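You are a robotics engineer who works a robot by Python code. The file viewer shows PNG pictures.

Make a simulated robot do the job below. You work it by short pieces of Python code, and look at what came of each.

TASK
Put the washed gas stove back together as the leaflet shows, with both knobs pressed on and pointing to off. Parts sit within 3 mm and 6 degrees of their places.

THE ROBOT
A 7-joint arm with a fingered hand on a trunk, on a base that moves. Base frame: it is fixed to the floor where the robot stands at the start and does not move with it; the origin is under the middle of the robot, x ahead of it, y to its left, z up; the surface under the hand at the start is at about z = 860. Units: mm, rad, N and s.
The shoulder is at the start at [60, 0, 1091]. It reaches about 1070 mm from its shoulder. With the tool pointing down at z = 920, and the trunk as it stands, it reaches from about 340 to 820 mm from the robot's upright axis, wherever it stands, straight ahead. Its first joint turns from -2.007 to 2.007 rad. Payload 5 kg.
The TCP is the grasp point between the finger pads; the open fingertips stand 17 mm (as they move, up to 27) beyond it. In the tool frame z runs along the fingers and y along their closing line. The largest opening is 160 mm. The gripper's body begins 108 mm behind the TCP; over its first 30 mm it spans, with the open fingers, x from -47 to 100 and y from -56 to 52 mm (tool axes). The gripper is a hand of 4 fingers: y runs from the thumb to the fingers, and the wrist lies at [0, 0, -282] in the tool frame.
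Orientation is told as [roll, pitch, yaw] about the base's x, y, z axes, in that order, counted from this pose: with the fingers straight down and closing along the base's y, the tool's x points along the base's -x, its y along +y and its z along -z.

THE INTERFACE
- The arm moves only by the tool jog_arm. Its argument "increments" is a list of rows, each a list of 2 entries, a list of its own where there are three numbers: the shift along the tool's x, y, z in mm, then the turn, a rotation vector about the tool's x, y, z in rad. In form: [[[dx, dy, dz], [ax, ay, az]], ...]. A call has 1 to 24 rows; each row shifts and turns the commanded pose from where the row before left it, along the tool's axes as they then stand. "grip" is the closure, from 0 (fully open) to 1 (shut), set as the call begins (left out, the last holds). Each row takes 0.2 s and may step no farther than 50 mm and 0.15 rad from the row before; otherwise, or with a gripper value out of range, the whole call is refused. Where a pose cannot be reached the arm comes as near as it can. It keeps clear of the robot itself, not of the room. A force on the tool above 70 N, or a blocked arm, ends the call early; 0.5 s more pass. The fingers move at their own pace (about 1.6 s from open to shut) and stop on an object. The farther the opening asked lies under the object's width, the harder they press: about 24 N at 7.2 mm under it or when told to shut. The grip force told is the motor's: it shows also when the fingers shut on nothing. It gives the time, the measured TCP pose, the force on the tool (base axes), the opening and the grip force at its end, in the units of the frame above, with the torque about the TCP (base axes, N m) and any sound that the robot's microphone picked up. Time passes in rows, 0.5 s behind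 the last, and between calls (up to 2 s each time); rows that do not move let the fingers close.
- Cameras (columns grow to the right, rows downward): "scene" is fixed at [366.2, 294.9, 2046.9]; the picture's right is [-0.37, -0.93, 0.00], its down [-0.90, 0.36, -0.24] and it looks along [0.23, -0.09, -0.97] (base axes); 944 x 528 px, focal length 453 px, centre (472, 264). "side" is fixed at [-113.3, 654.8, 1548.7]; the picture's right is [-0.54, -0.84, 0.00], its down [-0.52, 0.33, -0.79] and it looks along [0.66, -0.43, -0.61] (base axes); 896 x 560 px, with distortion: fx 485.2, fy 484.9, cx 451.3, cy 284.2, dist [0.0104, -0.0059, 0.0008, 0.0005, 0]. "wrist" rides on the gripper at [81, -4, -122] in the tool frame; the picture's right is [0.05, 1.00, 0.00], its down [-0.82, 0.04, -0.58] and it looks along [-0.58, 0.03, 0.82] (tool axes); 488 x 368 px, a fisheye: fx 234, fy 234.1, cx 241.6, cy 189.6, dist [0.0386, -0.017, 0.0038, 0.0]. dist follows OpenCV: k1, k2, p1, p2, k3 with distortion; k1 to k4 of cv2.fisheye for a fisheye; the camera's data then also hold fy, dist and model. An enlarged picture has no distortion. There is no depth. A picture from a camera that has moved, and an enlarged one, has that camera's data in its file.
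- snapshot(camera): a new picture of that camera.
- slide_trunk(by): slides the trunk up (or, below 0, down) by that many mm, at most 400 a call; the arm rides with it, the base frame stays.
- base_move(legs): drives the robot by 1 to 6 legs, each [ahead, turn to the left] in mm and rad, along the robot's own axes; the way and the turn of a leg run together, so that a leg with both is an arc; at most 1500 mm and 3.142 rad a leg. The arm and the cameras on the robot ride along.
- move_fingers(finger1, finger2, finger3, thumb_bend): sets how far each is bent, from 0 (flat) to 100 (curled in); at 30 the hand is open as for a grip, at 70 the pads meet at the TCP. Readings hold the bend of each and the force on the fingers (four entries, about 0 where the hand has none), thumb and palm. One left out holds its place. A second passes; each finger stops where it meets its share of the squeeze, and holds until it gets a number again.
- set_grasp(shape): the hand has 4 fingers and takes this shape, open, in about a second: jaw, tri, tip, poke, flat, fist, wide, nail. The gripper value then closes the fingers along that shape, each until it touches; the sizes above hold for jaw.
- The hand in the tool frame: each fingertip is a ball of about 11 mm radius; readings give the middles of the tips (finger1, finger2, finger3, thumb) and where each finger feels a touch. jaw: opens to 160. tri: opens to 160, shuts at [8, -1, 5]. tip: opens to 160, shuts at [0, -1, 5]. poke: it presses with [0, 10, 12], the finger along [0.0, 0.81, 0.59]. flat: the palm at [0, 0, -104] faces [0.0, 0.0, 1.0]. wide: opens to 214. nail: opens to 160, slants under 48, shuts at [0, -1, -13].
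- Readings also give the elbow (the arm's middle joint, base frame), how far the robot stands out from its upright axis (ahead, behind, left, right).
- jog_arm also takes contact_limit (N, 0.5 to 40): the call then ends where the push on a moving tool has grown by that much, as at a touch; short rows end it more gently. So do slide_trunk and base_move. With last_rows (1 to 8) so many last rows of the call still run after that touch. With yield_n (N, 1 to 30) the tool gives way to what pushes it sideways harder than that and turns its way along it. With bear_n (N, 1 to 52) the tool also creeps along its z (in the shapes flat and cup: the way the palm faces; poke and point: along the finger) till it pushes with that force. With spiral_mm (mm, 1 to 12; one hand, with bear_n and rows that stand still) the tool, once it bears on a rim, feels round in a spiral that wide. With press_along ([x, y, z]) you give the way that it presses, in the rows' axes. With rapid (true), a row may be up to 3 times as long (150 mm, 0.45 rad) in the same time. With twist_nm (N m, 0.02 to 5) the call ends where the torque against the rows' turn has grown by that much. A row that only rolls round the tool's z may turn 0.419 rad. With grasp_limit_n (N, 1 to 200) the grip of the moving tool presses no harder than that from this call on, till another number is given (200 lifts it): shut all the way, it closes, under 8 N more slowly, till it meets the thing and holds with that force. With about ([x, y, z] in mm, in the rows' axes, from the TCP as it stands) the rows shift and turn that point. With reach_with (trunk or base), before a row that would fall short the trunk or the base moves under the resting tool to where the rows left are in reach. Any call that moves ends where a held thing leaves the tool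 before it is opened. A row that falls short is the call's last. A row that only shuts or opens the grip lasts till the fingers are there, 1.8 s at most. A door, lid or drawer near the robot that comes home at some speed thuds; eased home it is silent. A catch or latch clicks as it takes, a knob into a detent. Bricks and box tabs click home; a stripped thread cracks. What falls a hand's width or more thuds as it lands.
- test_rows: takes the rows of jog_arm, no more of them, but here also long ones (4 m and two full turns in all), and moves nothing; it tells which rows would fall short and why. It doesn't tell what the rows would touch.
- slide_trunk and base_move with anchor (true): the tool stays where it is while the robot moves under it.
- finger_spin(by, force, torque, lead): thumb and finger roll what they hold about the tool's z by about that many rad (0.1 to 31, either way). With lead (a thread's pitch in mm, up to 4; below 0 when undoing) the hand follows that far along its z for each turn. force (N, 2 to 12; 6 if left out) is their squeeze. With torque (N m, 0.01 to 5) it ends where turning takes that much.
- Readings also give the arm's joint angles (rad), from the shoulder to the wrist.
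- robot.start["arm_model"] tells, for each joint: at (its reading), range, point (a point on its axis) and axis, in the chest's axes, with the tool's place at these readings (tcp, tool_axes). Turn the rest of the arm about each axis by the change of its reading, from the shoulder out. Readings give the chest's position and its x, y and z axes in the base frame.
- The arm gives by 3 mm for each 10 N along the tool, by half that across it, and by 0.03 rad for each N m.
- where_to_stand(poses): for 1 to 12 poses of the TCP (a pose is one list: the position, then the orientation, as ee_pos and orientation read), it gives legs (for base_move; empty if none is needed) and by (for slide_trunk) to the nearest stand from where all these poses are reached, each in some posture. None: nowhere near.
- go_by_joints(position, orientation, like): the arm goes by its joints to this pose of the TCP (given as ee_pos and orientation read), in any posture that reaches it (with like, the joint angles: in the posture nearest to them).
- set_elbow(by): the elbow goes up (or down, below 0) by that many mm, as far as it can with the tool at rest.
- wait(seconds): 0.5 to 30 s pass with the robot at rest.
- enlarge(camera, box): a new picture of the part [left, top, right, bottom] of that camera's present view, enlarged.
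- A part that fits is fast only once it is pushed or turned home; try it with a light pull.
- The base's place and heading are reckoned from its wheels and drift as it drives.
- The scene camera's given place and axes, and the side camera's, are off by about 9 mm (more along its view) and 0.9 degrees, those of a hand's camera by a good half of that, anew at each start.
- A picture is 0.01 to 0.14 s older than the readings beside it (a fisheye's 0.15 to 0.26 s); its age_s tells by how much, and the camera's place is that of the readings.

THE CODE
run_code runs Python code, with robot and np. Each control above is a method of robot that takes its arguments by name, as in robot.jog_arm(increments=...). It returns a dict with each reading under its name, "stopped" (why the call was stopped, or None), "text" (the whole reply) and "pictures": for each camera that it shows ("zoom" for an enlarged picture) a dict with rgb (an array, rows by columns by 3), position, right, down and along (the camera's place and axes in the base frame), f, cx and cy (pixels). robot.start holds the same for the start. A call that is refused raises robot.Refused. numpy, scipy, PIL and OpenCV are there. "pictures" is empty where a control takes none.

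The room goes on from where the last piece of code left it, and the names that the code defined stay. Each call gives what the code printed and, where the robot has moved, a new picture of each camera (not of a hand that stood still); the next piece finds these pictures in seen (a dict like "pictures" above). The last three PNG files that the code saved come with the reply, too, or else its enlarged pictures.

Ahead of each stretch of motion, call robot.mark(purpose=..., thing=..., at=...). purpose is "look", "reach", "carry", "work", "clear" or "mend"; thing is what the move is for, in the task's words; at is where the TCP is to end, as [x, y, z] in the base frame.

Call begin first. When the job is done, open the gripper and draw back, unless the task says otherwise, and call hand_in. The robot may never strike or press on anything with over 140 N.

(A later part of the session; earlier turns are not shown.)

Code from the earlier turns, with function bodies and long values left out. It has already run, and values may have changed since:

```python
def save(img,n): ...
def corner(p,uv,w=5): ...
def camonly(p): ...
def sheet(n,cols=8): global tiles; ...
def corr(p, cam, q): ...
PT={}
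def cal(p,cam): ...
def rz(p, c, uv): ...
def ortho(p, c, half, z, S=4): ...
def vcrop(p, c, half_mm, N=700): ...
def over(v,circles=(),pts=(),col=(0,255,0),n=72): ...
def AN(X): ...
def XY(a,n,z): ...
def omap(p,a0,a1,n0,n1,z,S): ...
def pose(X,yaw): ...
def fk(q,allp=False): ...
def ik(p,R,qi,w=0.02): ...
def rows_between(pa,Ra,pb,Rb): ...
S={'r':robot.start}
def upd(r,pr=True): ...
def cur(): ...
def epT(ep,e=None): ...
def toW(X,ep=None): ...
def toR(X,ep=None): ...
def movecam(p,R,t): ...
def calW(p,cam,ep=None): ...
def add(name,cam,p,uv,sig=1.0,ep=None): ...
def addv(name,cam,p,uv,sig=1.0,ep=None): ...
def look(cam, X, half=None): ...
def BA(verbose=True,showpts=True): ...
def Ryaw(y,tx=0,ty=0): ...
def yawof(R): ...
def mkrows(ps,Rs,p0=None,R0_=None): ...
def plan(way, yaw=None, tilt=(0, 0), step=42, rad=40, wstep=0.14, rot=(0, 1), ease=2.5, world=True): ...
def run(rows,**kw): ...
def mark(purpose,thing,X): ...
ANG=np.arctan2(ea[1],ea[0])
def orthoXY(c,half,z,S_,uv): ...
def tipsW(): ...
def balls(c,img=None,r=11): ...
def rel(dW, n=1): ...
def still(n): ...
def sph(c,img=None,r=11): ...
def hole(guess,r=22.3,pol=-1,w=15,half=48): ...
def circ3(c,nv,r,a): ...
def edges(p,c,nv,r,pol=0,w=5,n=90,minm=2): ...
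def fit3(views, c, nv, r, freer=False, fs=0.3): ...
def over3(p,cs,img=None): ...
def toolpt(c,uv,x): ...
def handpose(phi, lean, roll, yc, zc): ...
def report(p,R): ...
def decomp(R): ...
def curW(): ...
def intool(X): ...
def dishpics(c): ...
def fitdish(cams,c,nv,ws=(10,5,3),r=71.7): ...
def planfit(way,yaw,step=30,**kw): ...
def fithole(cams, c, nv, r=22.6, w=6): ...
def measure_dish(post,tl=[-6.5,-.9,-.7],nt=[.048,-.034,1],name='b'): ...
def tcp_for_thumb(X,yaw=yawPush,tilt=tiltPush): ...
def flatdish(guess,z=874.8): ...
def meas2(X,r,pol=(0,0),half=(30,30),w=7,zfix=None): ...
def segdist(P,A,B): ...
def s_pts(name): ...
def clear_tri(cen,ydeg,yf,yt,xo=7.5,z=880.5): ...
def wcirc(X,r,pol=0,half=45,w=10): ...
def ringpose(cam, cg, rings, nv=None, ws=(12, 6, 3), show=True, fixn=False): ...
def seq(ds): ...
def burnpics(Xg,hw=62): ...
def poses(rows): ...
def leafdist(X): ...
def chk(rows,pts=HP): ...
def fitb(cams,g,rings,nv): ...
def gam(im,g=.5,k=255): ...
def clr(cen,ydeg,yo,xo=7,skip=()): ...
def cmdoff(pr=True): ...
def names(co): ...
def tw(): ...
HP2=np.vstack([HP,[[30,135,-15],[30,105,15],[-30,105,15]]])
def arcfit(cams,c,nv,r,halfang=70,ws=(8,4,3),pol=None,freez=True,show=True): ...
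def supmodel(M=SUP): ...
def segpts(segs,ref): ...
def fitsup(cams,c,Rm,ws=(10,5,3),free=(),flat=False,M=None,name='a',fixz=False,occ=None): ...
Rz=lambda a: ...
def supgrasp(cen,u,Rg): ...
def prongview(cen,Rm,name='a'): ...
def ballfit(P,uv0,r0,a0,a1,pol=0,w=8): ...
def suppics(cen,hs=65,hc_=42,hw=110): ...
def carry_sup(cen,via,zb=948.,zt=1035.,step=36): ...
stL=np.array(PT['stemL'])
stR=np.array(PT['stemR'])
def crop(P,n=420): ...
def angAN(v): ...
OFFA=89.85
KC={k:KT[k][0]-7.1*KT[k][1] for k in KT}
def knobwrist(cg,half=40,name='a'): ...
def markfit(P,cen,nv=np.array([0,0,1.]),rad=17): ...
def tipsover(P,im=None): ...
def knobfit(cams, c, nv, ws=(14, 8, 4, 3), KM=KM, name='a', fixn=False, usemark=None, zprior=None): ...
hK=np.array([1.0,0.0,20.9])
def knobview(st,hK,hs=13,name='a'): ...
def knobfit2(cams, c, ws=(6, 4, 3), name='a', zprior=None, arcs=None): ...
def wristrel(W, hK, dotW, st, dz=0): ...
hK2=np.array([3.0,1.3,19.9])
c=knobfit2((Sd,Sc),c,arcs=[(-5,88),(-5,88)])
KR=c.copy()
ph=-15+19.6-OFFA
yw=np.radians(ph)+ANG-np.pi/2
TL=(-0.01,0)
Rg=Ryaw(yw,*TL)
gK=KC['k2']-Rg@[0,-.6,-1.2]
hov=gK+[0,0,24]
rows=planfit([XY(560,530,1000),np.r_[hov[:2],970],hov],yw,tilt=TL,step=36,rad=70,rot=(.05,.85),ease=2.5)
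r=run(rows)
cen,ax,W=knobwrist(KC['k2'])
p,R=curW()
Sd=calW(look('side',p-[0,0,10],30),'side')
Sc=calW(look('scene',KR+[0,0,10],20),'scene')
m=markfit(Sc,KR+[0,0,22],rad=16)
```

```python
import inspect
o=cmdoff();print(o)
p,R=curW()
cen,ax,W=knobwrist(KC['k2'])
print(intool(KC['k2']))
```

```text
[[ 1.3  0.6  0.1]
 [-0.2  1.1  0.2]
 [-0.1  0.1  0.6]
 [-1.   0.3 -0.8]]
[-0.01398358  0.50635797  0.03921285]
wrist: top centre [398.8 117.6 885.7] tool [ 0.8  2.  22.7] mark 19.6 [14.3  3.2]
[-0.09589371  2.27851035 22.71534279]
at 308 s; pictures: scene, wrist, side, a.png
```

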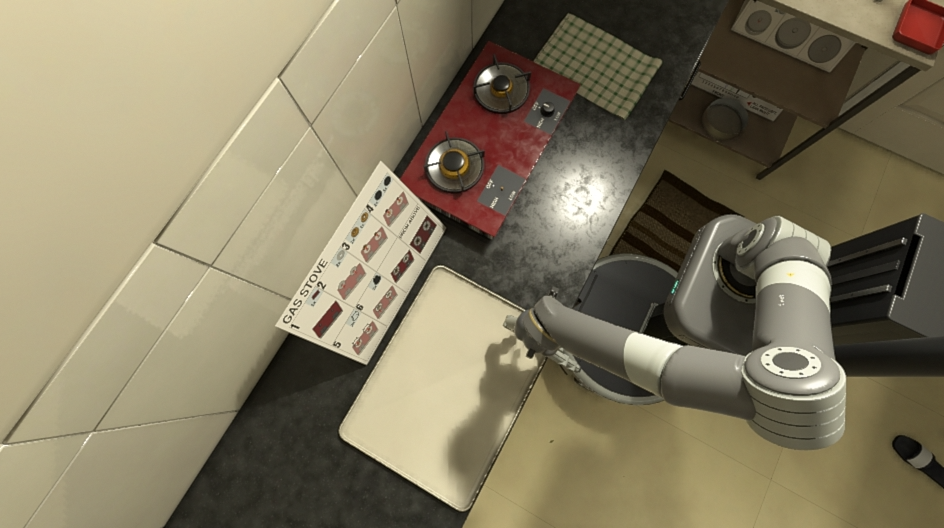

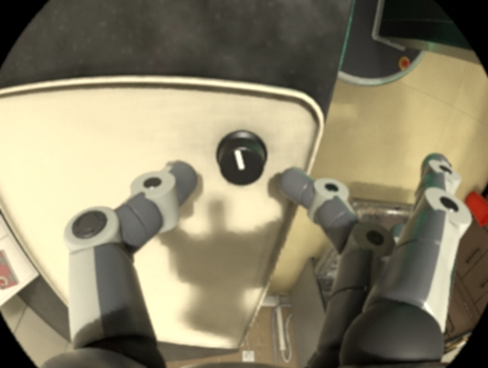

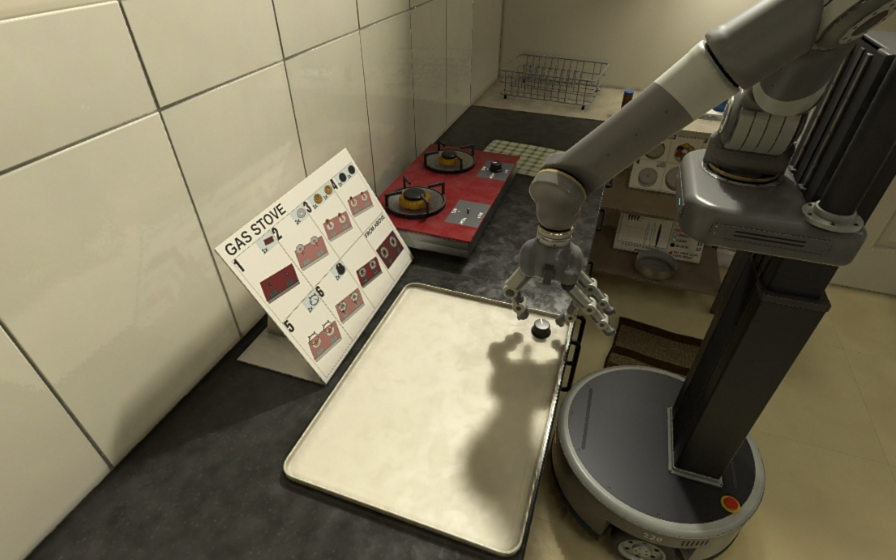

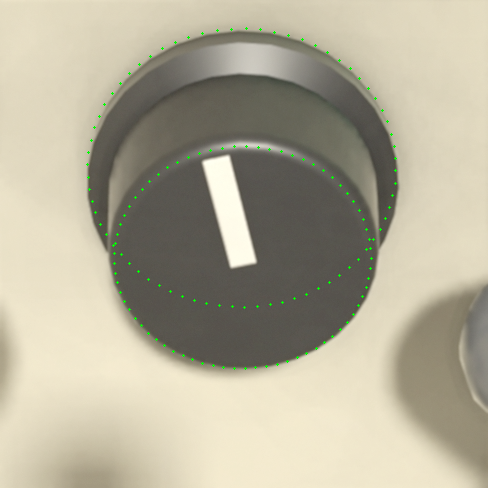

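```python
p,R=curW()
d=R@(intool(KC['k2'])-np.array([0,-0.6,-1.2]));print(d)
mark('reach','knob',p+d)
r=run(seq([d*f for f in (.2,.3,.27,.15,.08)]))
print(intool(KC['k2']).round(1)); tw()
```

```text
[ -2.3356302   -2.03217111 -23.88836015]
stopped: None | pos [405.4, 128.0, 884.7] ori [0.009, -0.001, 2.314] F [-0.4, 0.0, 0.1] T [-0.03, 0.01, 0.0] w 51.1 gf 0.2
  world [395.4 117.8 884.7] aim err [-2.   0.1  0.2] tips [[28.9, 126.0, -15.4], [0.4, 36.4, 6.9], [-30.6, 125.1, -14.8], [0.1, -38.3, 3.3]] ff [0.1, 0.0, 0.1, 0.0, 0.1, 0.1]
   joints allow a turn about the tool's z of [0.524, -6.283]
[ 1.5 -2.  -1. ]
touchW [] tipsW [[323.6, 10.5, 901.2], [369.2, 92.5, 878.1], [283.5, 54.4, 900.7], [423.4, 143.9, 881.1]]
at 309 s; pictures: scene, wrist, side
```

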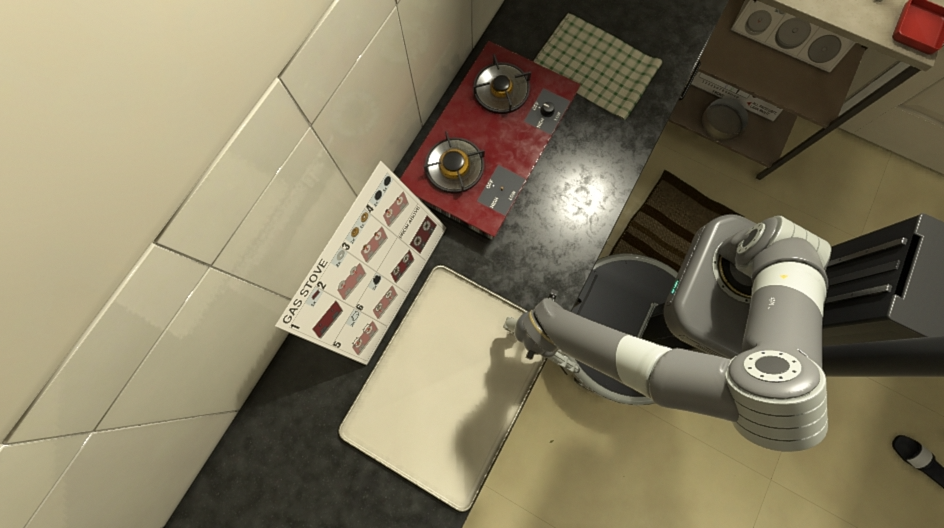

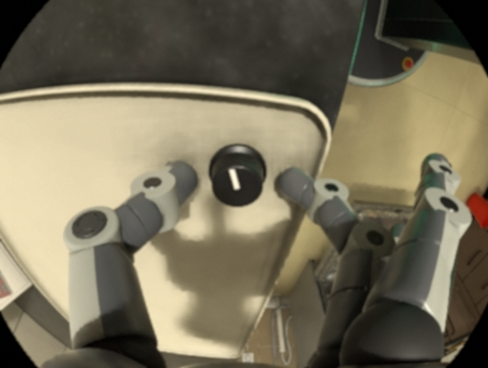

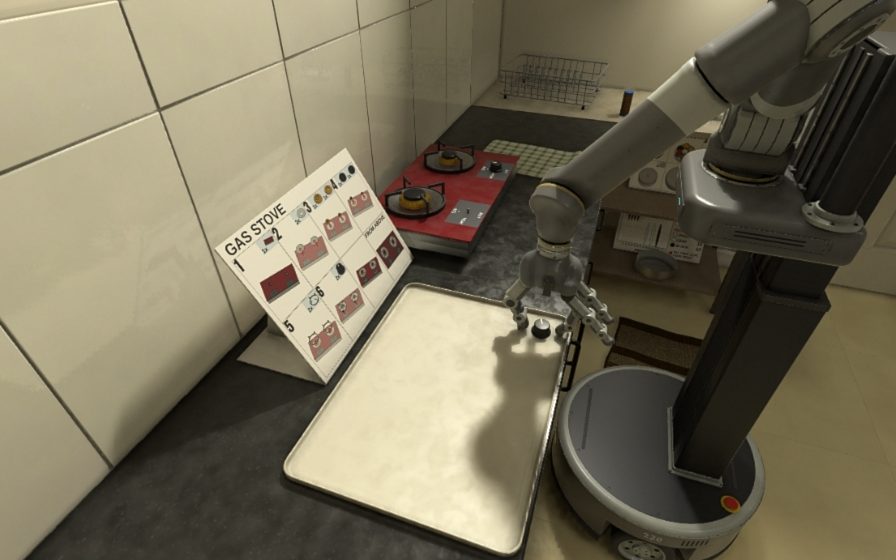

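```python
cen,ax,W=knobwrist(KC['k2']);print(cmdoff())
```

```text
wrist: top centre [396.3 120.3 885.7] tool [-1.3 -2.3 -1. ] mark 19.8 [14.3  3.2]
[[ 3.7  0.5 -0.2]
 [ 2.2  1.  -0.1]
 [ 2.3  0.   0.3]
 [ 1.4  0.2 -1.1]]
[ 2.38601642  0.40635797 -0.26078715]
at 309 s; pictures: scene, wrist, side, a.png
```

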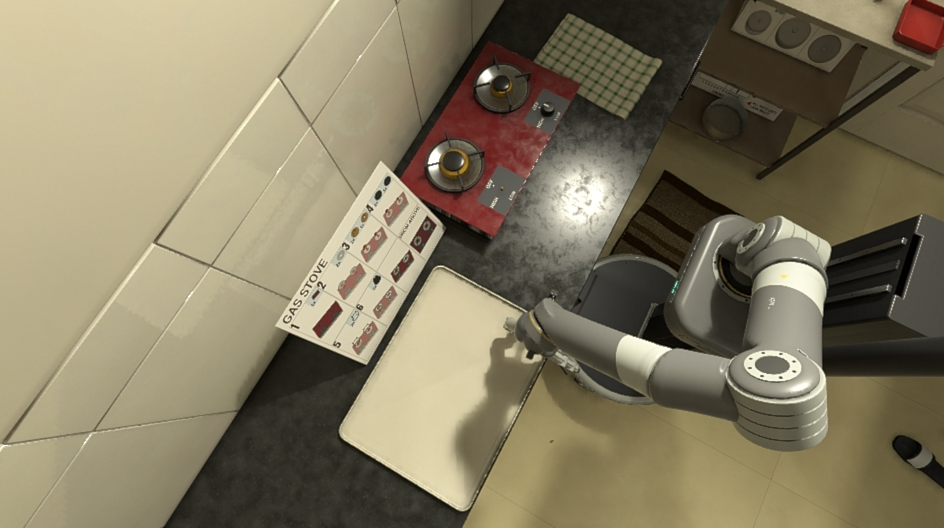

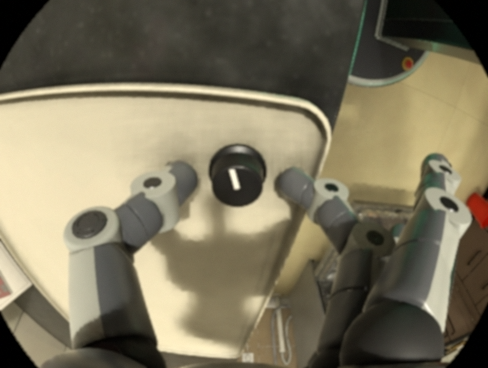

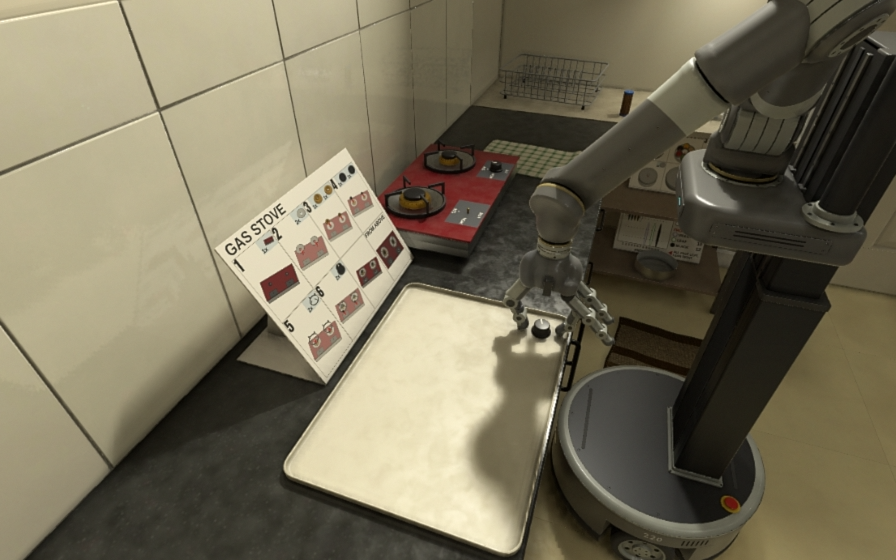

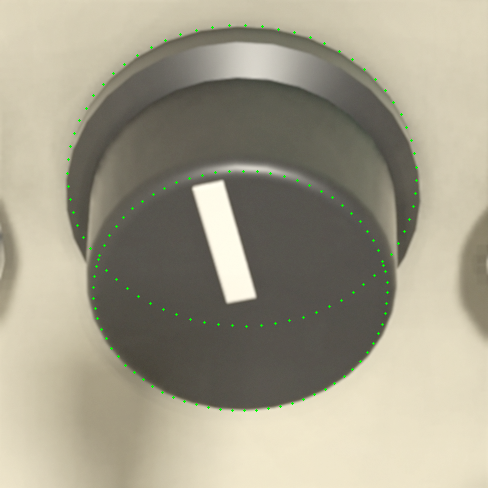

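```python
r=run(still(6),grip=0.95,grasp_limit_n=20);tw()
cen,ax,W=knobwrist(KC['k2'])
```

```text
stopped: None | pos [405.5, 127.9, 884.9] ori [0.009, -0.002, 2.314] F [0.7, -0.3, 0.1] T [0.0, -0.03, 0.01] w 25.8 gf 19.9
  world [395.6 117.7 884.9] aim err [ 0.1 -0.1  0.2] tips [[30.0, 95.8, 4.3], [0.3, 21.8, 6.7], [-30.3, 95.5, 4.7], [0.2, -25.3, 4.0]] ff [0.0, 19.9, 0.0, 0.0, 20.1, 0.0]
   mean force [-0.16, 0.01, 0.44]
   touch [None, [0.2, 14.8, 6.8], None, [0.0, -17.4, 5.5]]
   joints allow a turn about the tool's z of [0.524, -6.283]
touchW [None, [384.9, 107.4, 878.2], None, [408.2, 129.6, 879.2]] tipsW [[346.3, 30.2, 881.4], [379.8, 102.5, 878.4], [305.2, 74.3, 881.1], [414.1, 134.8, 880.7]]
wrist: top centre [396.7 120.4 885.7] tool [-1.2 -2.7 -0.8] mark 20.3 [14.4  3.2]
at 311 s; pictures: scene, wrist, side, a.png
```

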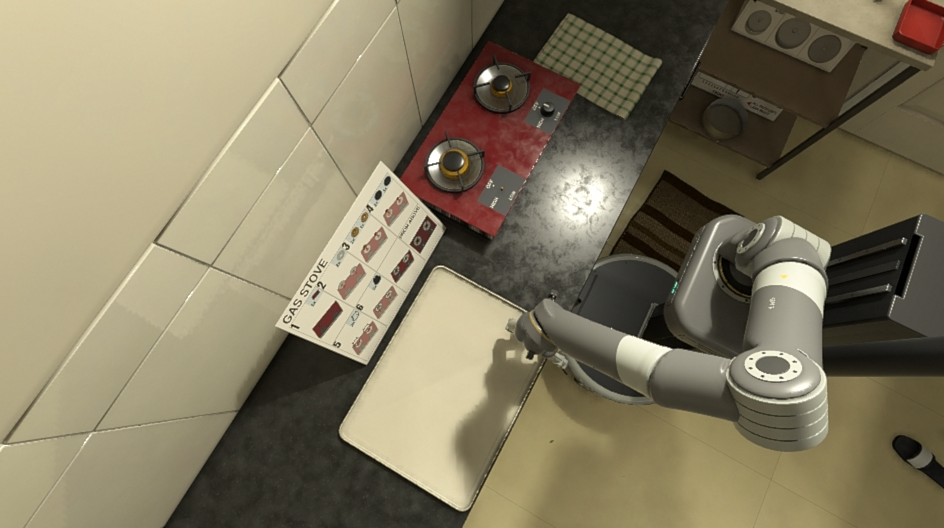

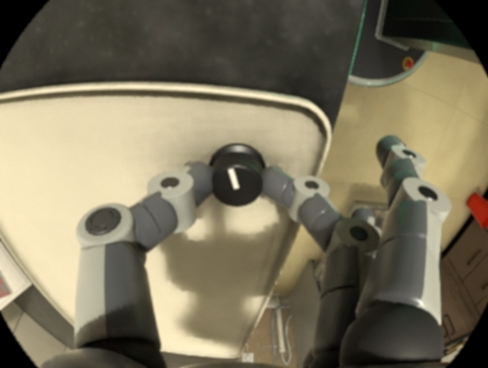

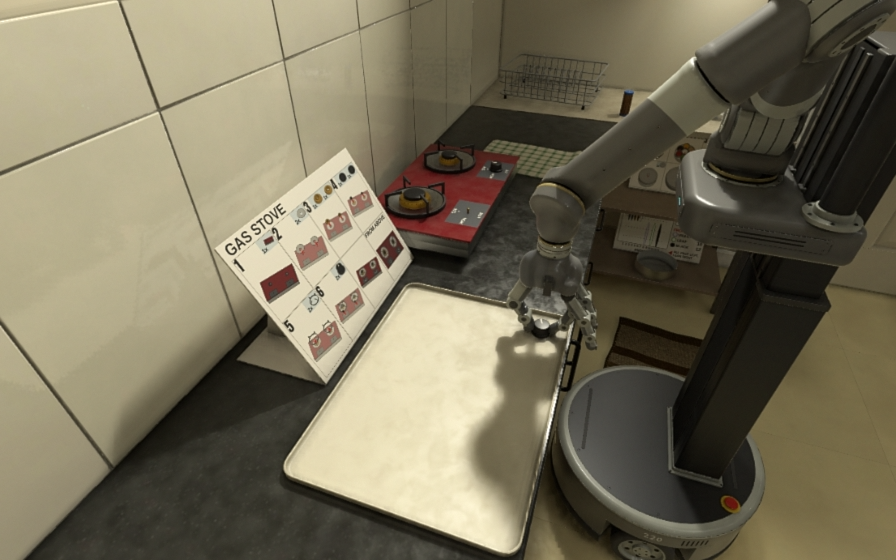

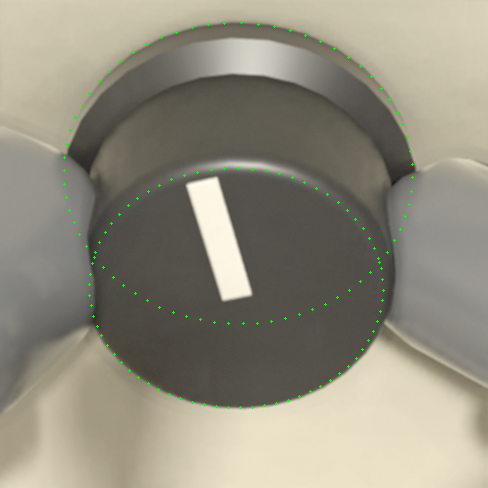

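```python
p,R=curW();y0_,tl_=decomp(R);print(y0_,tl_,S['yaw'],AN(p))
mk_tool=R.T@ax
yawK=S['yaw']+np.radians(OFFA-angAN(ax))
hK=np.array([0.8,-1.6,21.0])
Rk=Ryaw(yawK,*tl_)
tgt=stL+[0,0,6]-Rk@hK
print(tgt,AN(tgt),angAN(Rk@mk_tool))
a0_,n0_=AN(p)[:2];a1_,n1_=AN(tgt)[:2]
way=[p+[0,0,55],XY(a0_+.55*(a1_-a0_),n0_+.55*(n1_-n0_),1000),np.r_[tgt[:2],1000],tgt]
rows=planfit(way,yawK,tilt=tl_,step=26,rad=45,rot=(.12,.82),ease=3)
t=robot.test_rows(increments=rows);print(t['text']);chk(rows,HP2)
for q,Rq in poses(rows): print(np.round(AN(q),0),end=' ')
```

```text
2.325538198167574 (np.float64(-0.00899998799986721), np.float64(-0.0020000270002263542)) -3.962159462689751 [156.77946182 381.74437923]
[784.52183604  38.31494931 967.90915236] [462.78319886 634.64498534] 89.59146117859524
rows 21 step 26.0
every row is in reach
fingertips at the last pose, as now bent (base frame): [[859.0, -32.0, 965.0], [804.0, 26.0, 962.0], [804.0, -54.0, 965.0], [786.0, 70.0, 964.0]]
leaflet 139.0 wall 213.9
[157. 382.] [157. 382.] [162. 386.] [176. 398.] [194. 413.] [213. 428.] [232. 444.] [251. 460.] [270. 475.] [289. 491.] [308. 507.] [327. 523.] [347. 539.] [367. 555.] [386. 571.] [406. 588.] [425. 604.] [445. 620.] [460. 632.] [463. 635.] [463. 635.]
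at 311 s; pictures: scene, wrist, side
```

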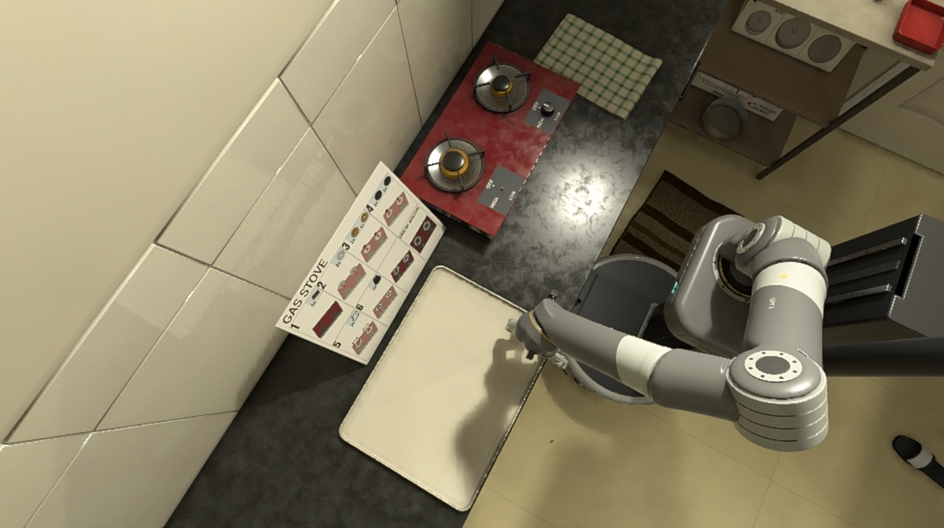

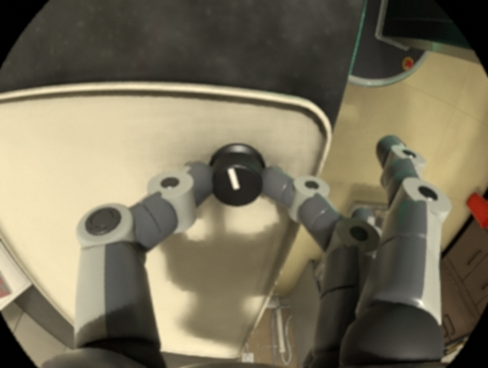

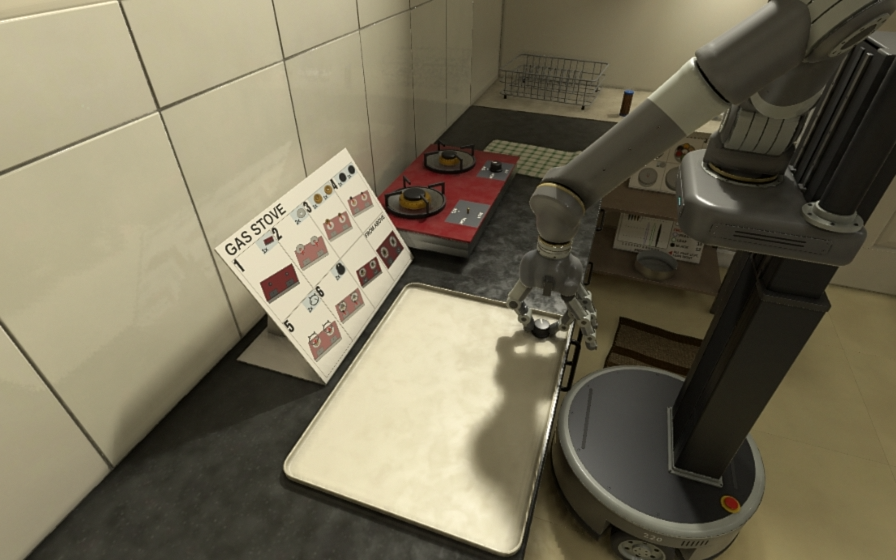

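```python
yawK+=np.radians(.26)
rows=planfit(way,yawK,tilt=tl_,step=26,rad=45,rot=(.12,.82),ease=3)
mark('carry','knob',tgt)
r=run(rows);tw()
W,Sd,Sc=knobview(stL,hK)
```

```text
rows 21 step 26.0
stopped: None | pos [794.2, 45.8, 967.8] ori [0.014, -0.002, -2.754] F [0.3, 0.2, -0.2] T [0.01, 0.0, 0.0] w 25.9 gf 19.7
  world [785.2  40.1 967.8] aim err [ 0.7  1.7 -0.1] tips [[29.9, 94.4, 3.2], [0.3, 21.8, 6.7], [-30.1, 94.8, 4.0], [0.2, -25.3, 4.0]] ff [0.0, 19.8, 0.0, 0.0, 20.0, 0.1]
   touch [None, [-0.2, 15.1, 7.5], None, [-0.2, -17.3, 4.8]]
   joints allow a turn about the tool's z of [2.793, -5.061]
touchW [None, [790.9, 26.0, 960.5], None, [778.3, 55.9, 962.8]] tipsW [[849.4, -35.3, 965.9], [793.9, 20.0, 961.4], [794.3, -59.0, 965.2], [775.5, 63.4, 963.4]]
predicted bottom - stem top [0.7 1.7 5.9]
at 316 s; pictures: scene, wrist, side, a0.png, a1.png, a2.png
```

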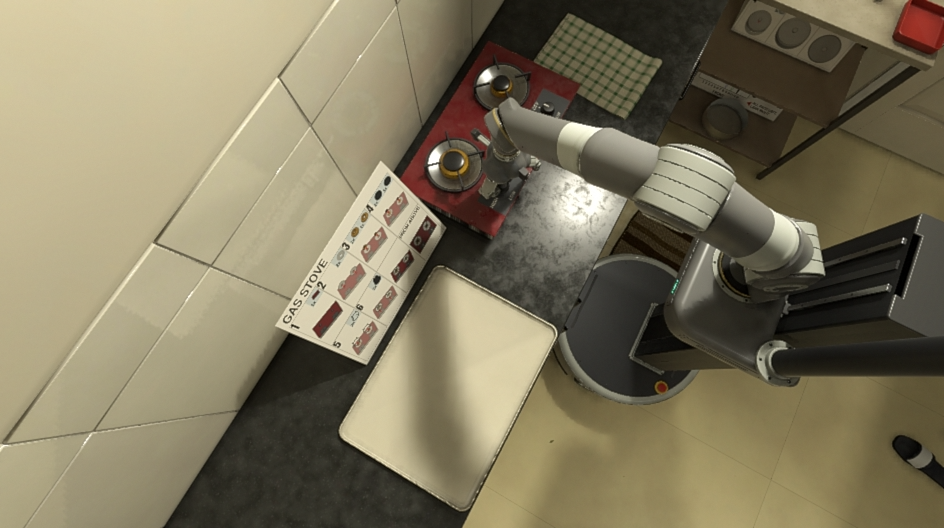

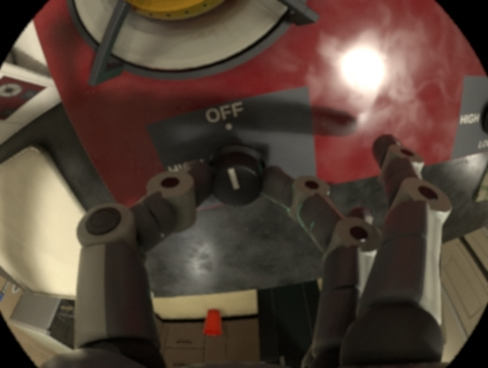

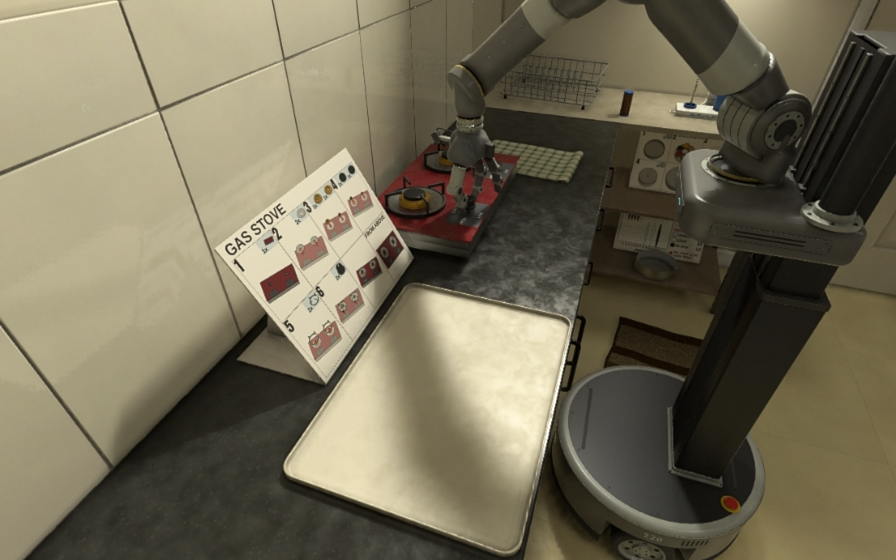

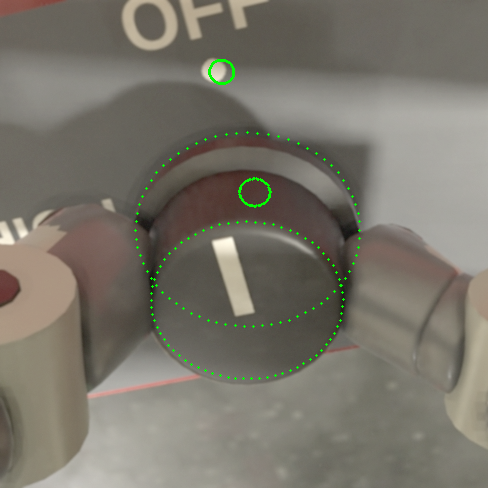

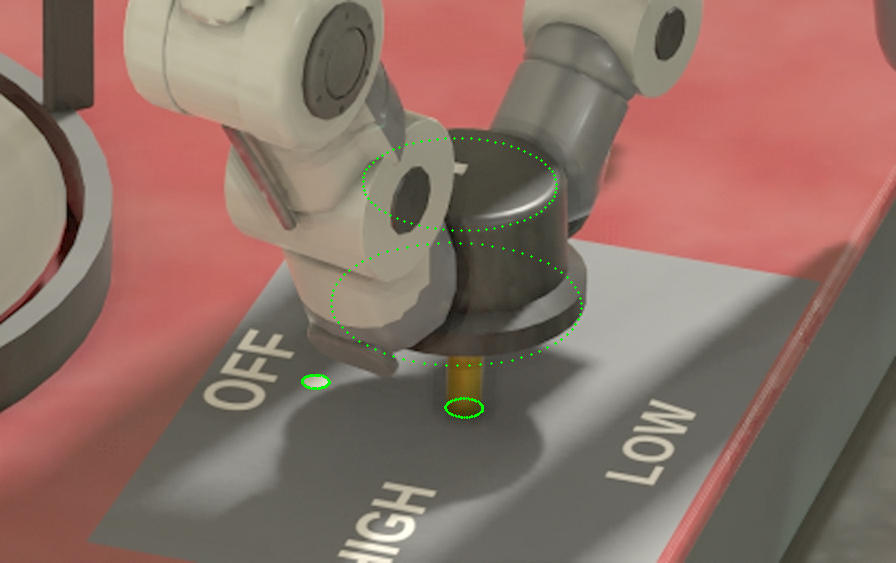

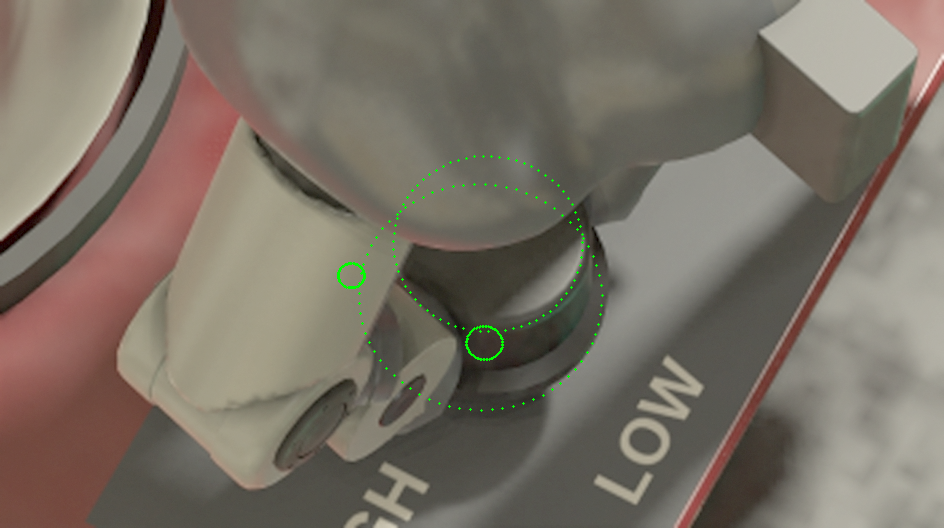

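```python
p,R=curW();g=p+R@hK+[1,-1,1]
c=knobfit2((Sd,Sc),g,arcs=[(-5,88),(-5,88)]);print((c-stL).round(2))
wristrel(W,hK,np.array(PT['dotL']),stL,.7)
print(cmdoff(), decomp(R))
```

```text
knob [785.9  40.2 947.8] tool [ 0.8 -0.1 20. ] e 0.07
[1.26 0.31 6.89]
wrist: knob-stem [0.6  0.46] mark 89.7 [14.6  3.2] dot err [-0.8  1.4 -0.7] area 14.2 tool [ 0.  -1.8 -1.1]
[[ 1.4 -0.7 -0.9]
 [ 1.3  0.4  0.6]
 [ 1.8  0.4 -0.2]
 [ 0.2  0.8  0.6]]
[1.16885915 0.20960176 0.02477504] (np.float64(-2.742456801662839), (np.float64(-0.013999981332840526), np.float64(-0.002000065334757628)))
at 316 s; pictures: scene, wrist, side, a.png
```

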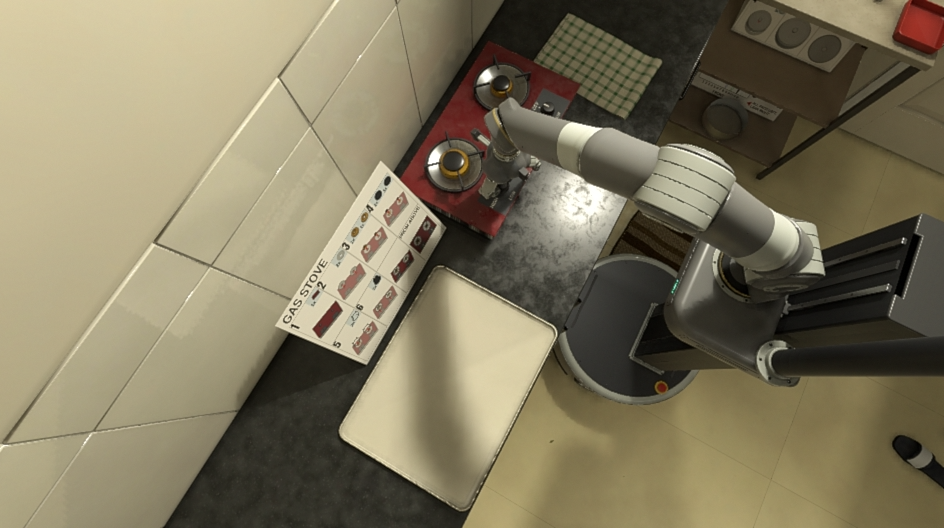

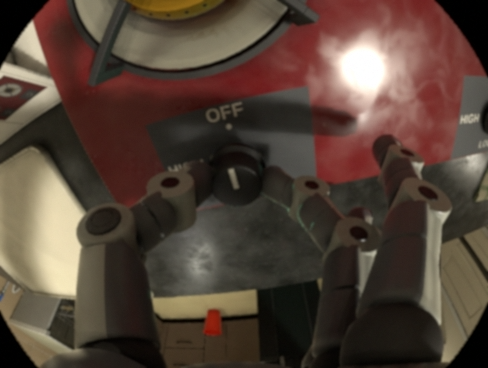

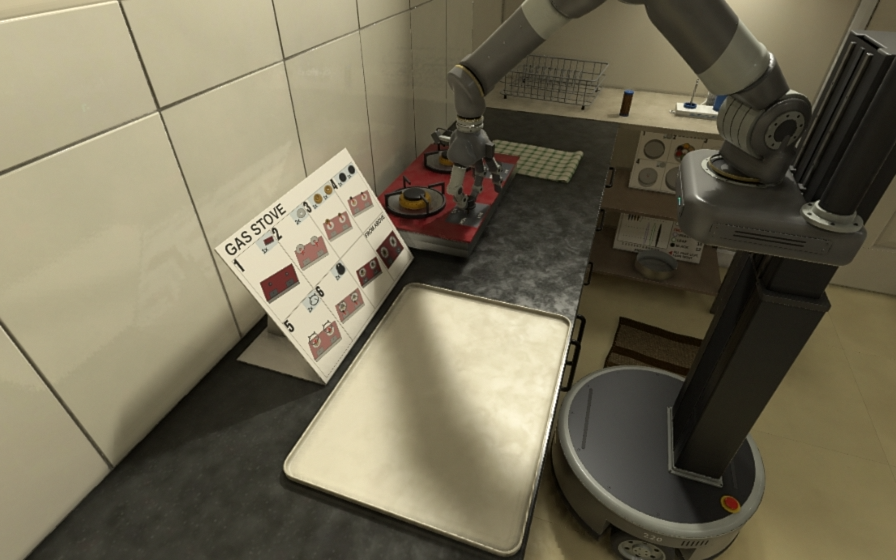

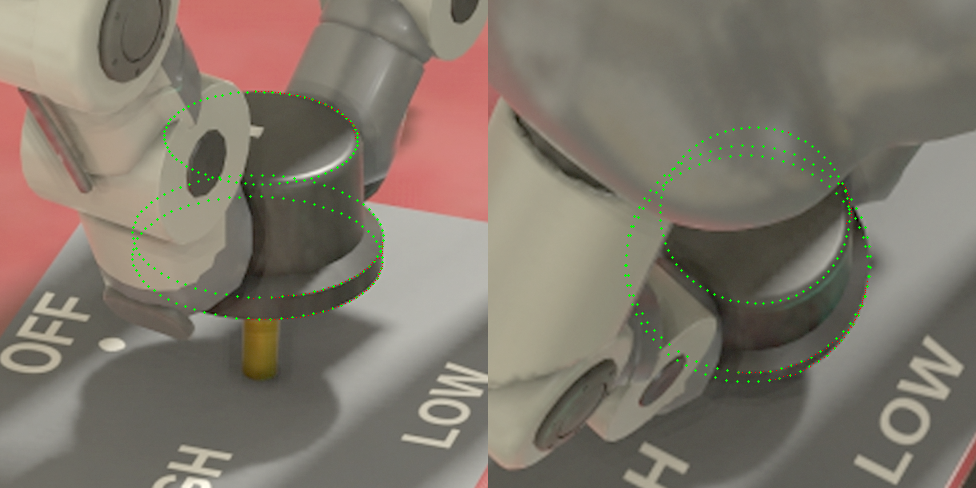

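```python
hK=np.array([0.6,-0.3,20.0])
d=np.array([-1.2,-0.35,-4.9]);p,R=curW();mark('carry','knob',p+d)
r=run(seq([d*.45,d*.35,d*.2]))
W,Sd,Sc=knobview(stL,hK);p,R=curW()
c=knobfit2((Sd,Sc),p+R@hK,arcs=[(-5,88),(-5,88)]);print((c-stL).round(2))
wristrel(W,np.array([0.8,-1.6,21.0]),np.array(PT['dotL']),stL,.7)
```

```text
stopped: None | pos [794.1, 45.2, 962.0] ori [0.014, 0.0, -2.754] F [0.1, 0.5, -0.1] T [0.01, -0.02, 0.01] w 25.9 gf 20.0
  world [785.1  39.5 962. ] aim err [ 1.1 -0.3 -0.9] tips [[29.9, 94.4, 3.2], [0.3, 21.8, 6.7], [-30.1, 94.8, 4.0], [0.2, -25.3, 4.0]] ff [0.0, 19.9, 0.0, 0.0, 19.9, 0.1]
   touch [None, [-0.2, 15.0, 6.6], None, [0.1, -17.1, 4.2]]
   joints allow a turn about the tool's z of [2.793, -5.061]
predicted bottom - stem top [ 0.9 -0.2  1.1]
knob [785.4  40.1 942.5] tool [ 0.6 -0.7 19.4] e 0.08
[0.74 0.21 1.65]
wrist: knob-stem [0.11 0.15] mark 89.9 [14.7  3.3] dot err [-2.5  0.6 -0.7] area 14.4 tool [-2.1 -2.2 -1.1]
at 317 s; pictures: scene, wrist, side, a1.png, a2.png, a.png
```

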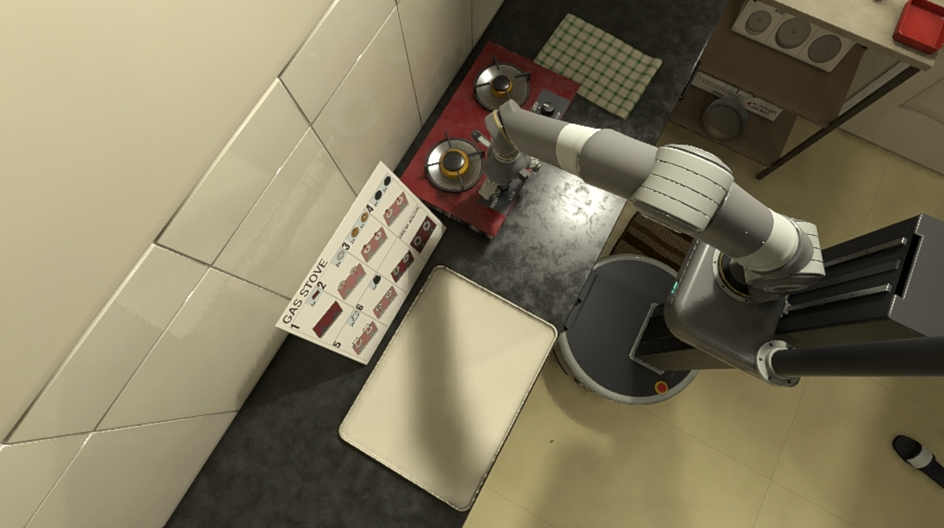

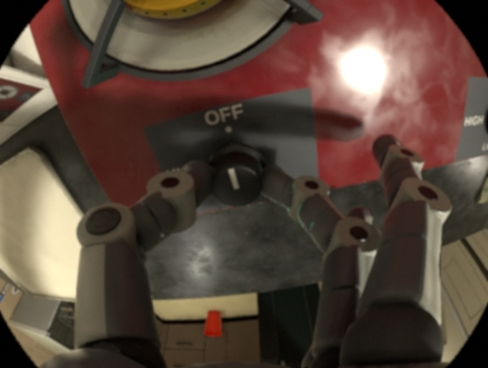

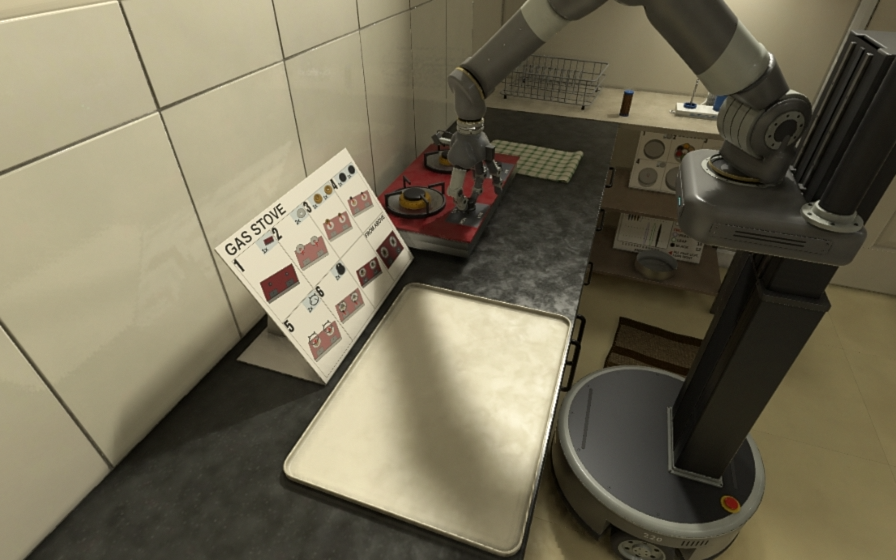

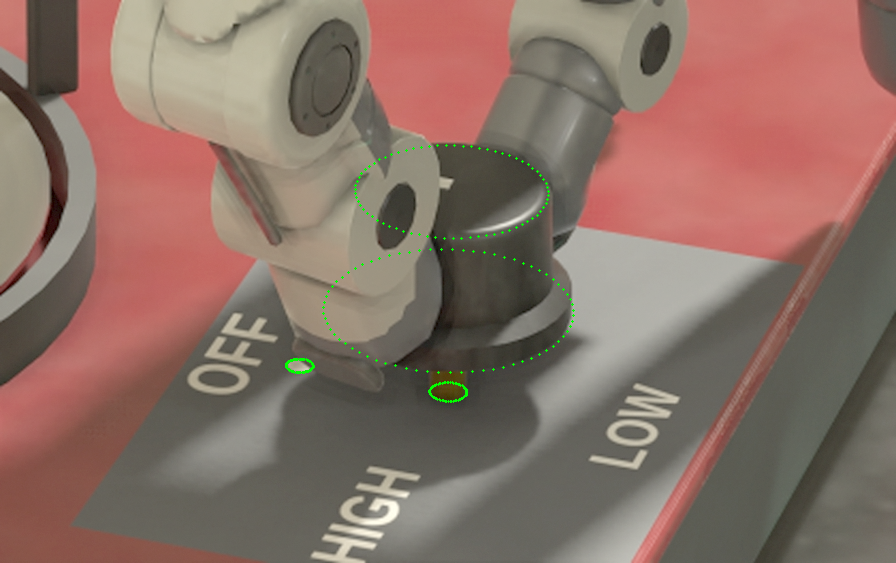

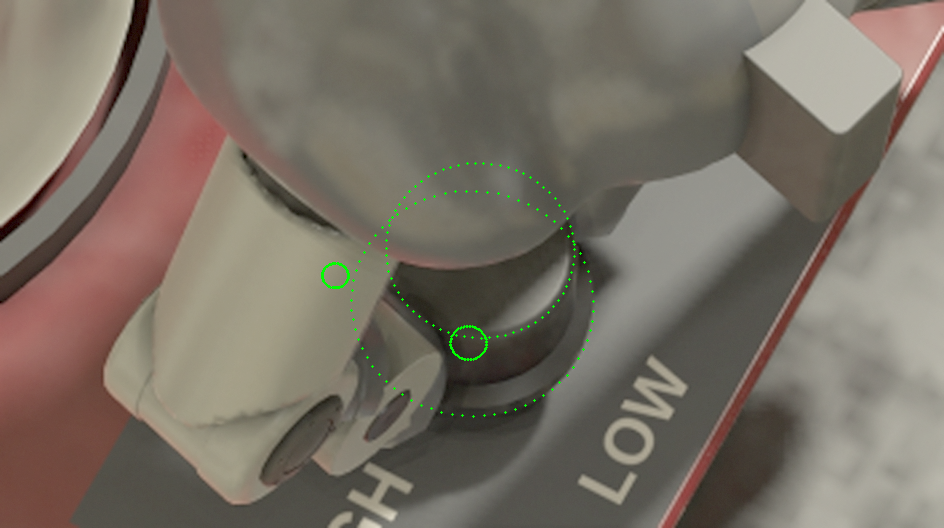

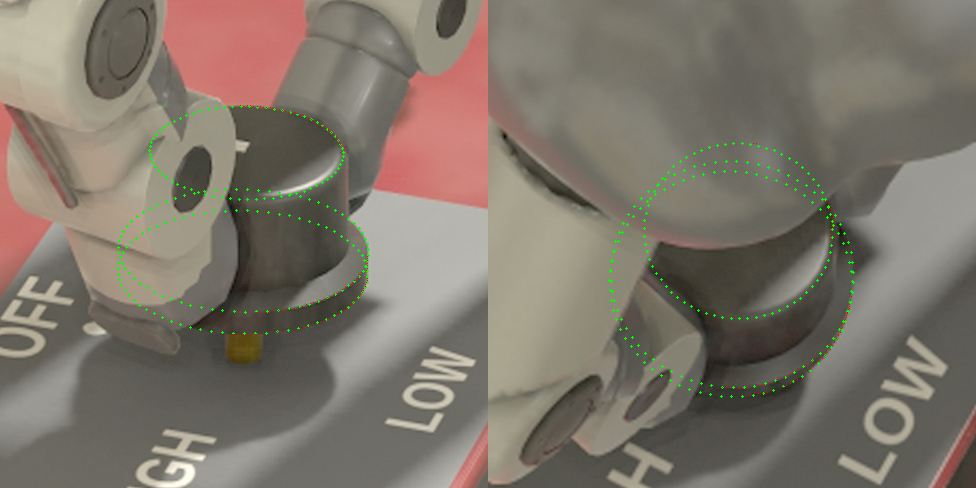

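```python
p,R=curW();mark('work','knob',p+[0,0,-14])
r=run(seq([[-.3,-.1,-2]]+[[0,0,-2]]*6+[[0,0,-1.5]]*2),contact_limit=10);tw();print(r['text'][:600])
W,Sd,Sc=knobview(stL,hK);p,R=curW()
c=knobfit2((Sd,Sc),p+R@hK,arcs=[(-5,88),(-5,88)]);print((c-stL).round(2))
```

```text
stopped: None | pos [792.9, 46.8, 948.7] ori [0.012, 0.003, -2.753] F [-0.9, 1.7, 4.6] T [0.02, 0.05, -0.01] w 25.9 gf 19.8
  world [783.9  41.  948.7] aim err [-0.9  1.7  3.7] tips [[29.9, 94.4, 3.2], [0.3, 21.8, 6.7], [-30.1, 94.8, 4.0], [0.2, -25.3, 4.0]] ff [0.0, 20.2, 0.0, 0.0, 21.9, 0.0]
   touch [None, [0.2, 14.6, 6.6], None, [-0.4, -16.5, 4.8]]
   joints allow a turn about the tool's z of [2.793, -5.061]
   heard snap
touchW [None, [789.8, 27.6, 942.3], None, [777.1, 56.0, 943.7]] tipsW [[848.2, -34.3, 946.7], [792.7, 21.0, 942.3], [793.1, -58.0, 945.7], [774.2, 64.4, 944.4]]
clock: 318.9
ee_pos: [792.9, 46.8, 948.7]
orientation: [0.012, 0.003, -2.753]
ft_force: [-0.9, 1.7, 4.6]
wrist_torque: [0.02, 0.05, -0.01]
gripper_width: 25.9
grip_force: 19.8
shape: tip
bend: [27.0, 64.0, 27.0, 63.0]
finger forces: [0.0, 20.2, 0.0, 0.0, 21.9, 0.0]
fingertips: [[29.9, 94.4, 3.2], [0.3, 21.8, 6.7], [-30.1, 94.8, 4.0], [0.2, -25.3, 4.0]]
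touch: [-, [0.2, 14.6, 6.6], -, [-0.4, -16.5, 4.8]]
joint angles: [-0.473, 0.806, -0.62, 1.728, 0.351, 0.942, 1.18]
elbow: [498.8, -45.0, 1475.4]
joints allow a turn about the tool's z of: [2.793, -5.061]
trunk travel left (down, up): [-842.0, 1
predicted bottom - stem top [ -0.2   1.5 -12.2]
knob [784.8  40.  928.8] tool [ 0.4  1.1 19.9] e 0.08
[  0.09   0.09 -12.11]
at 319 s; pictures: scene, wrist, side, a1.png, a2.png, a.png
```

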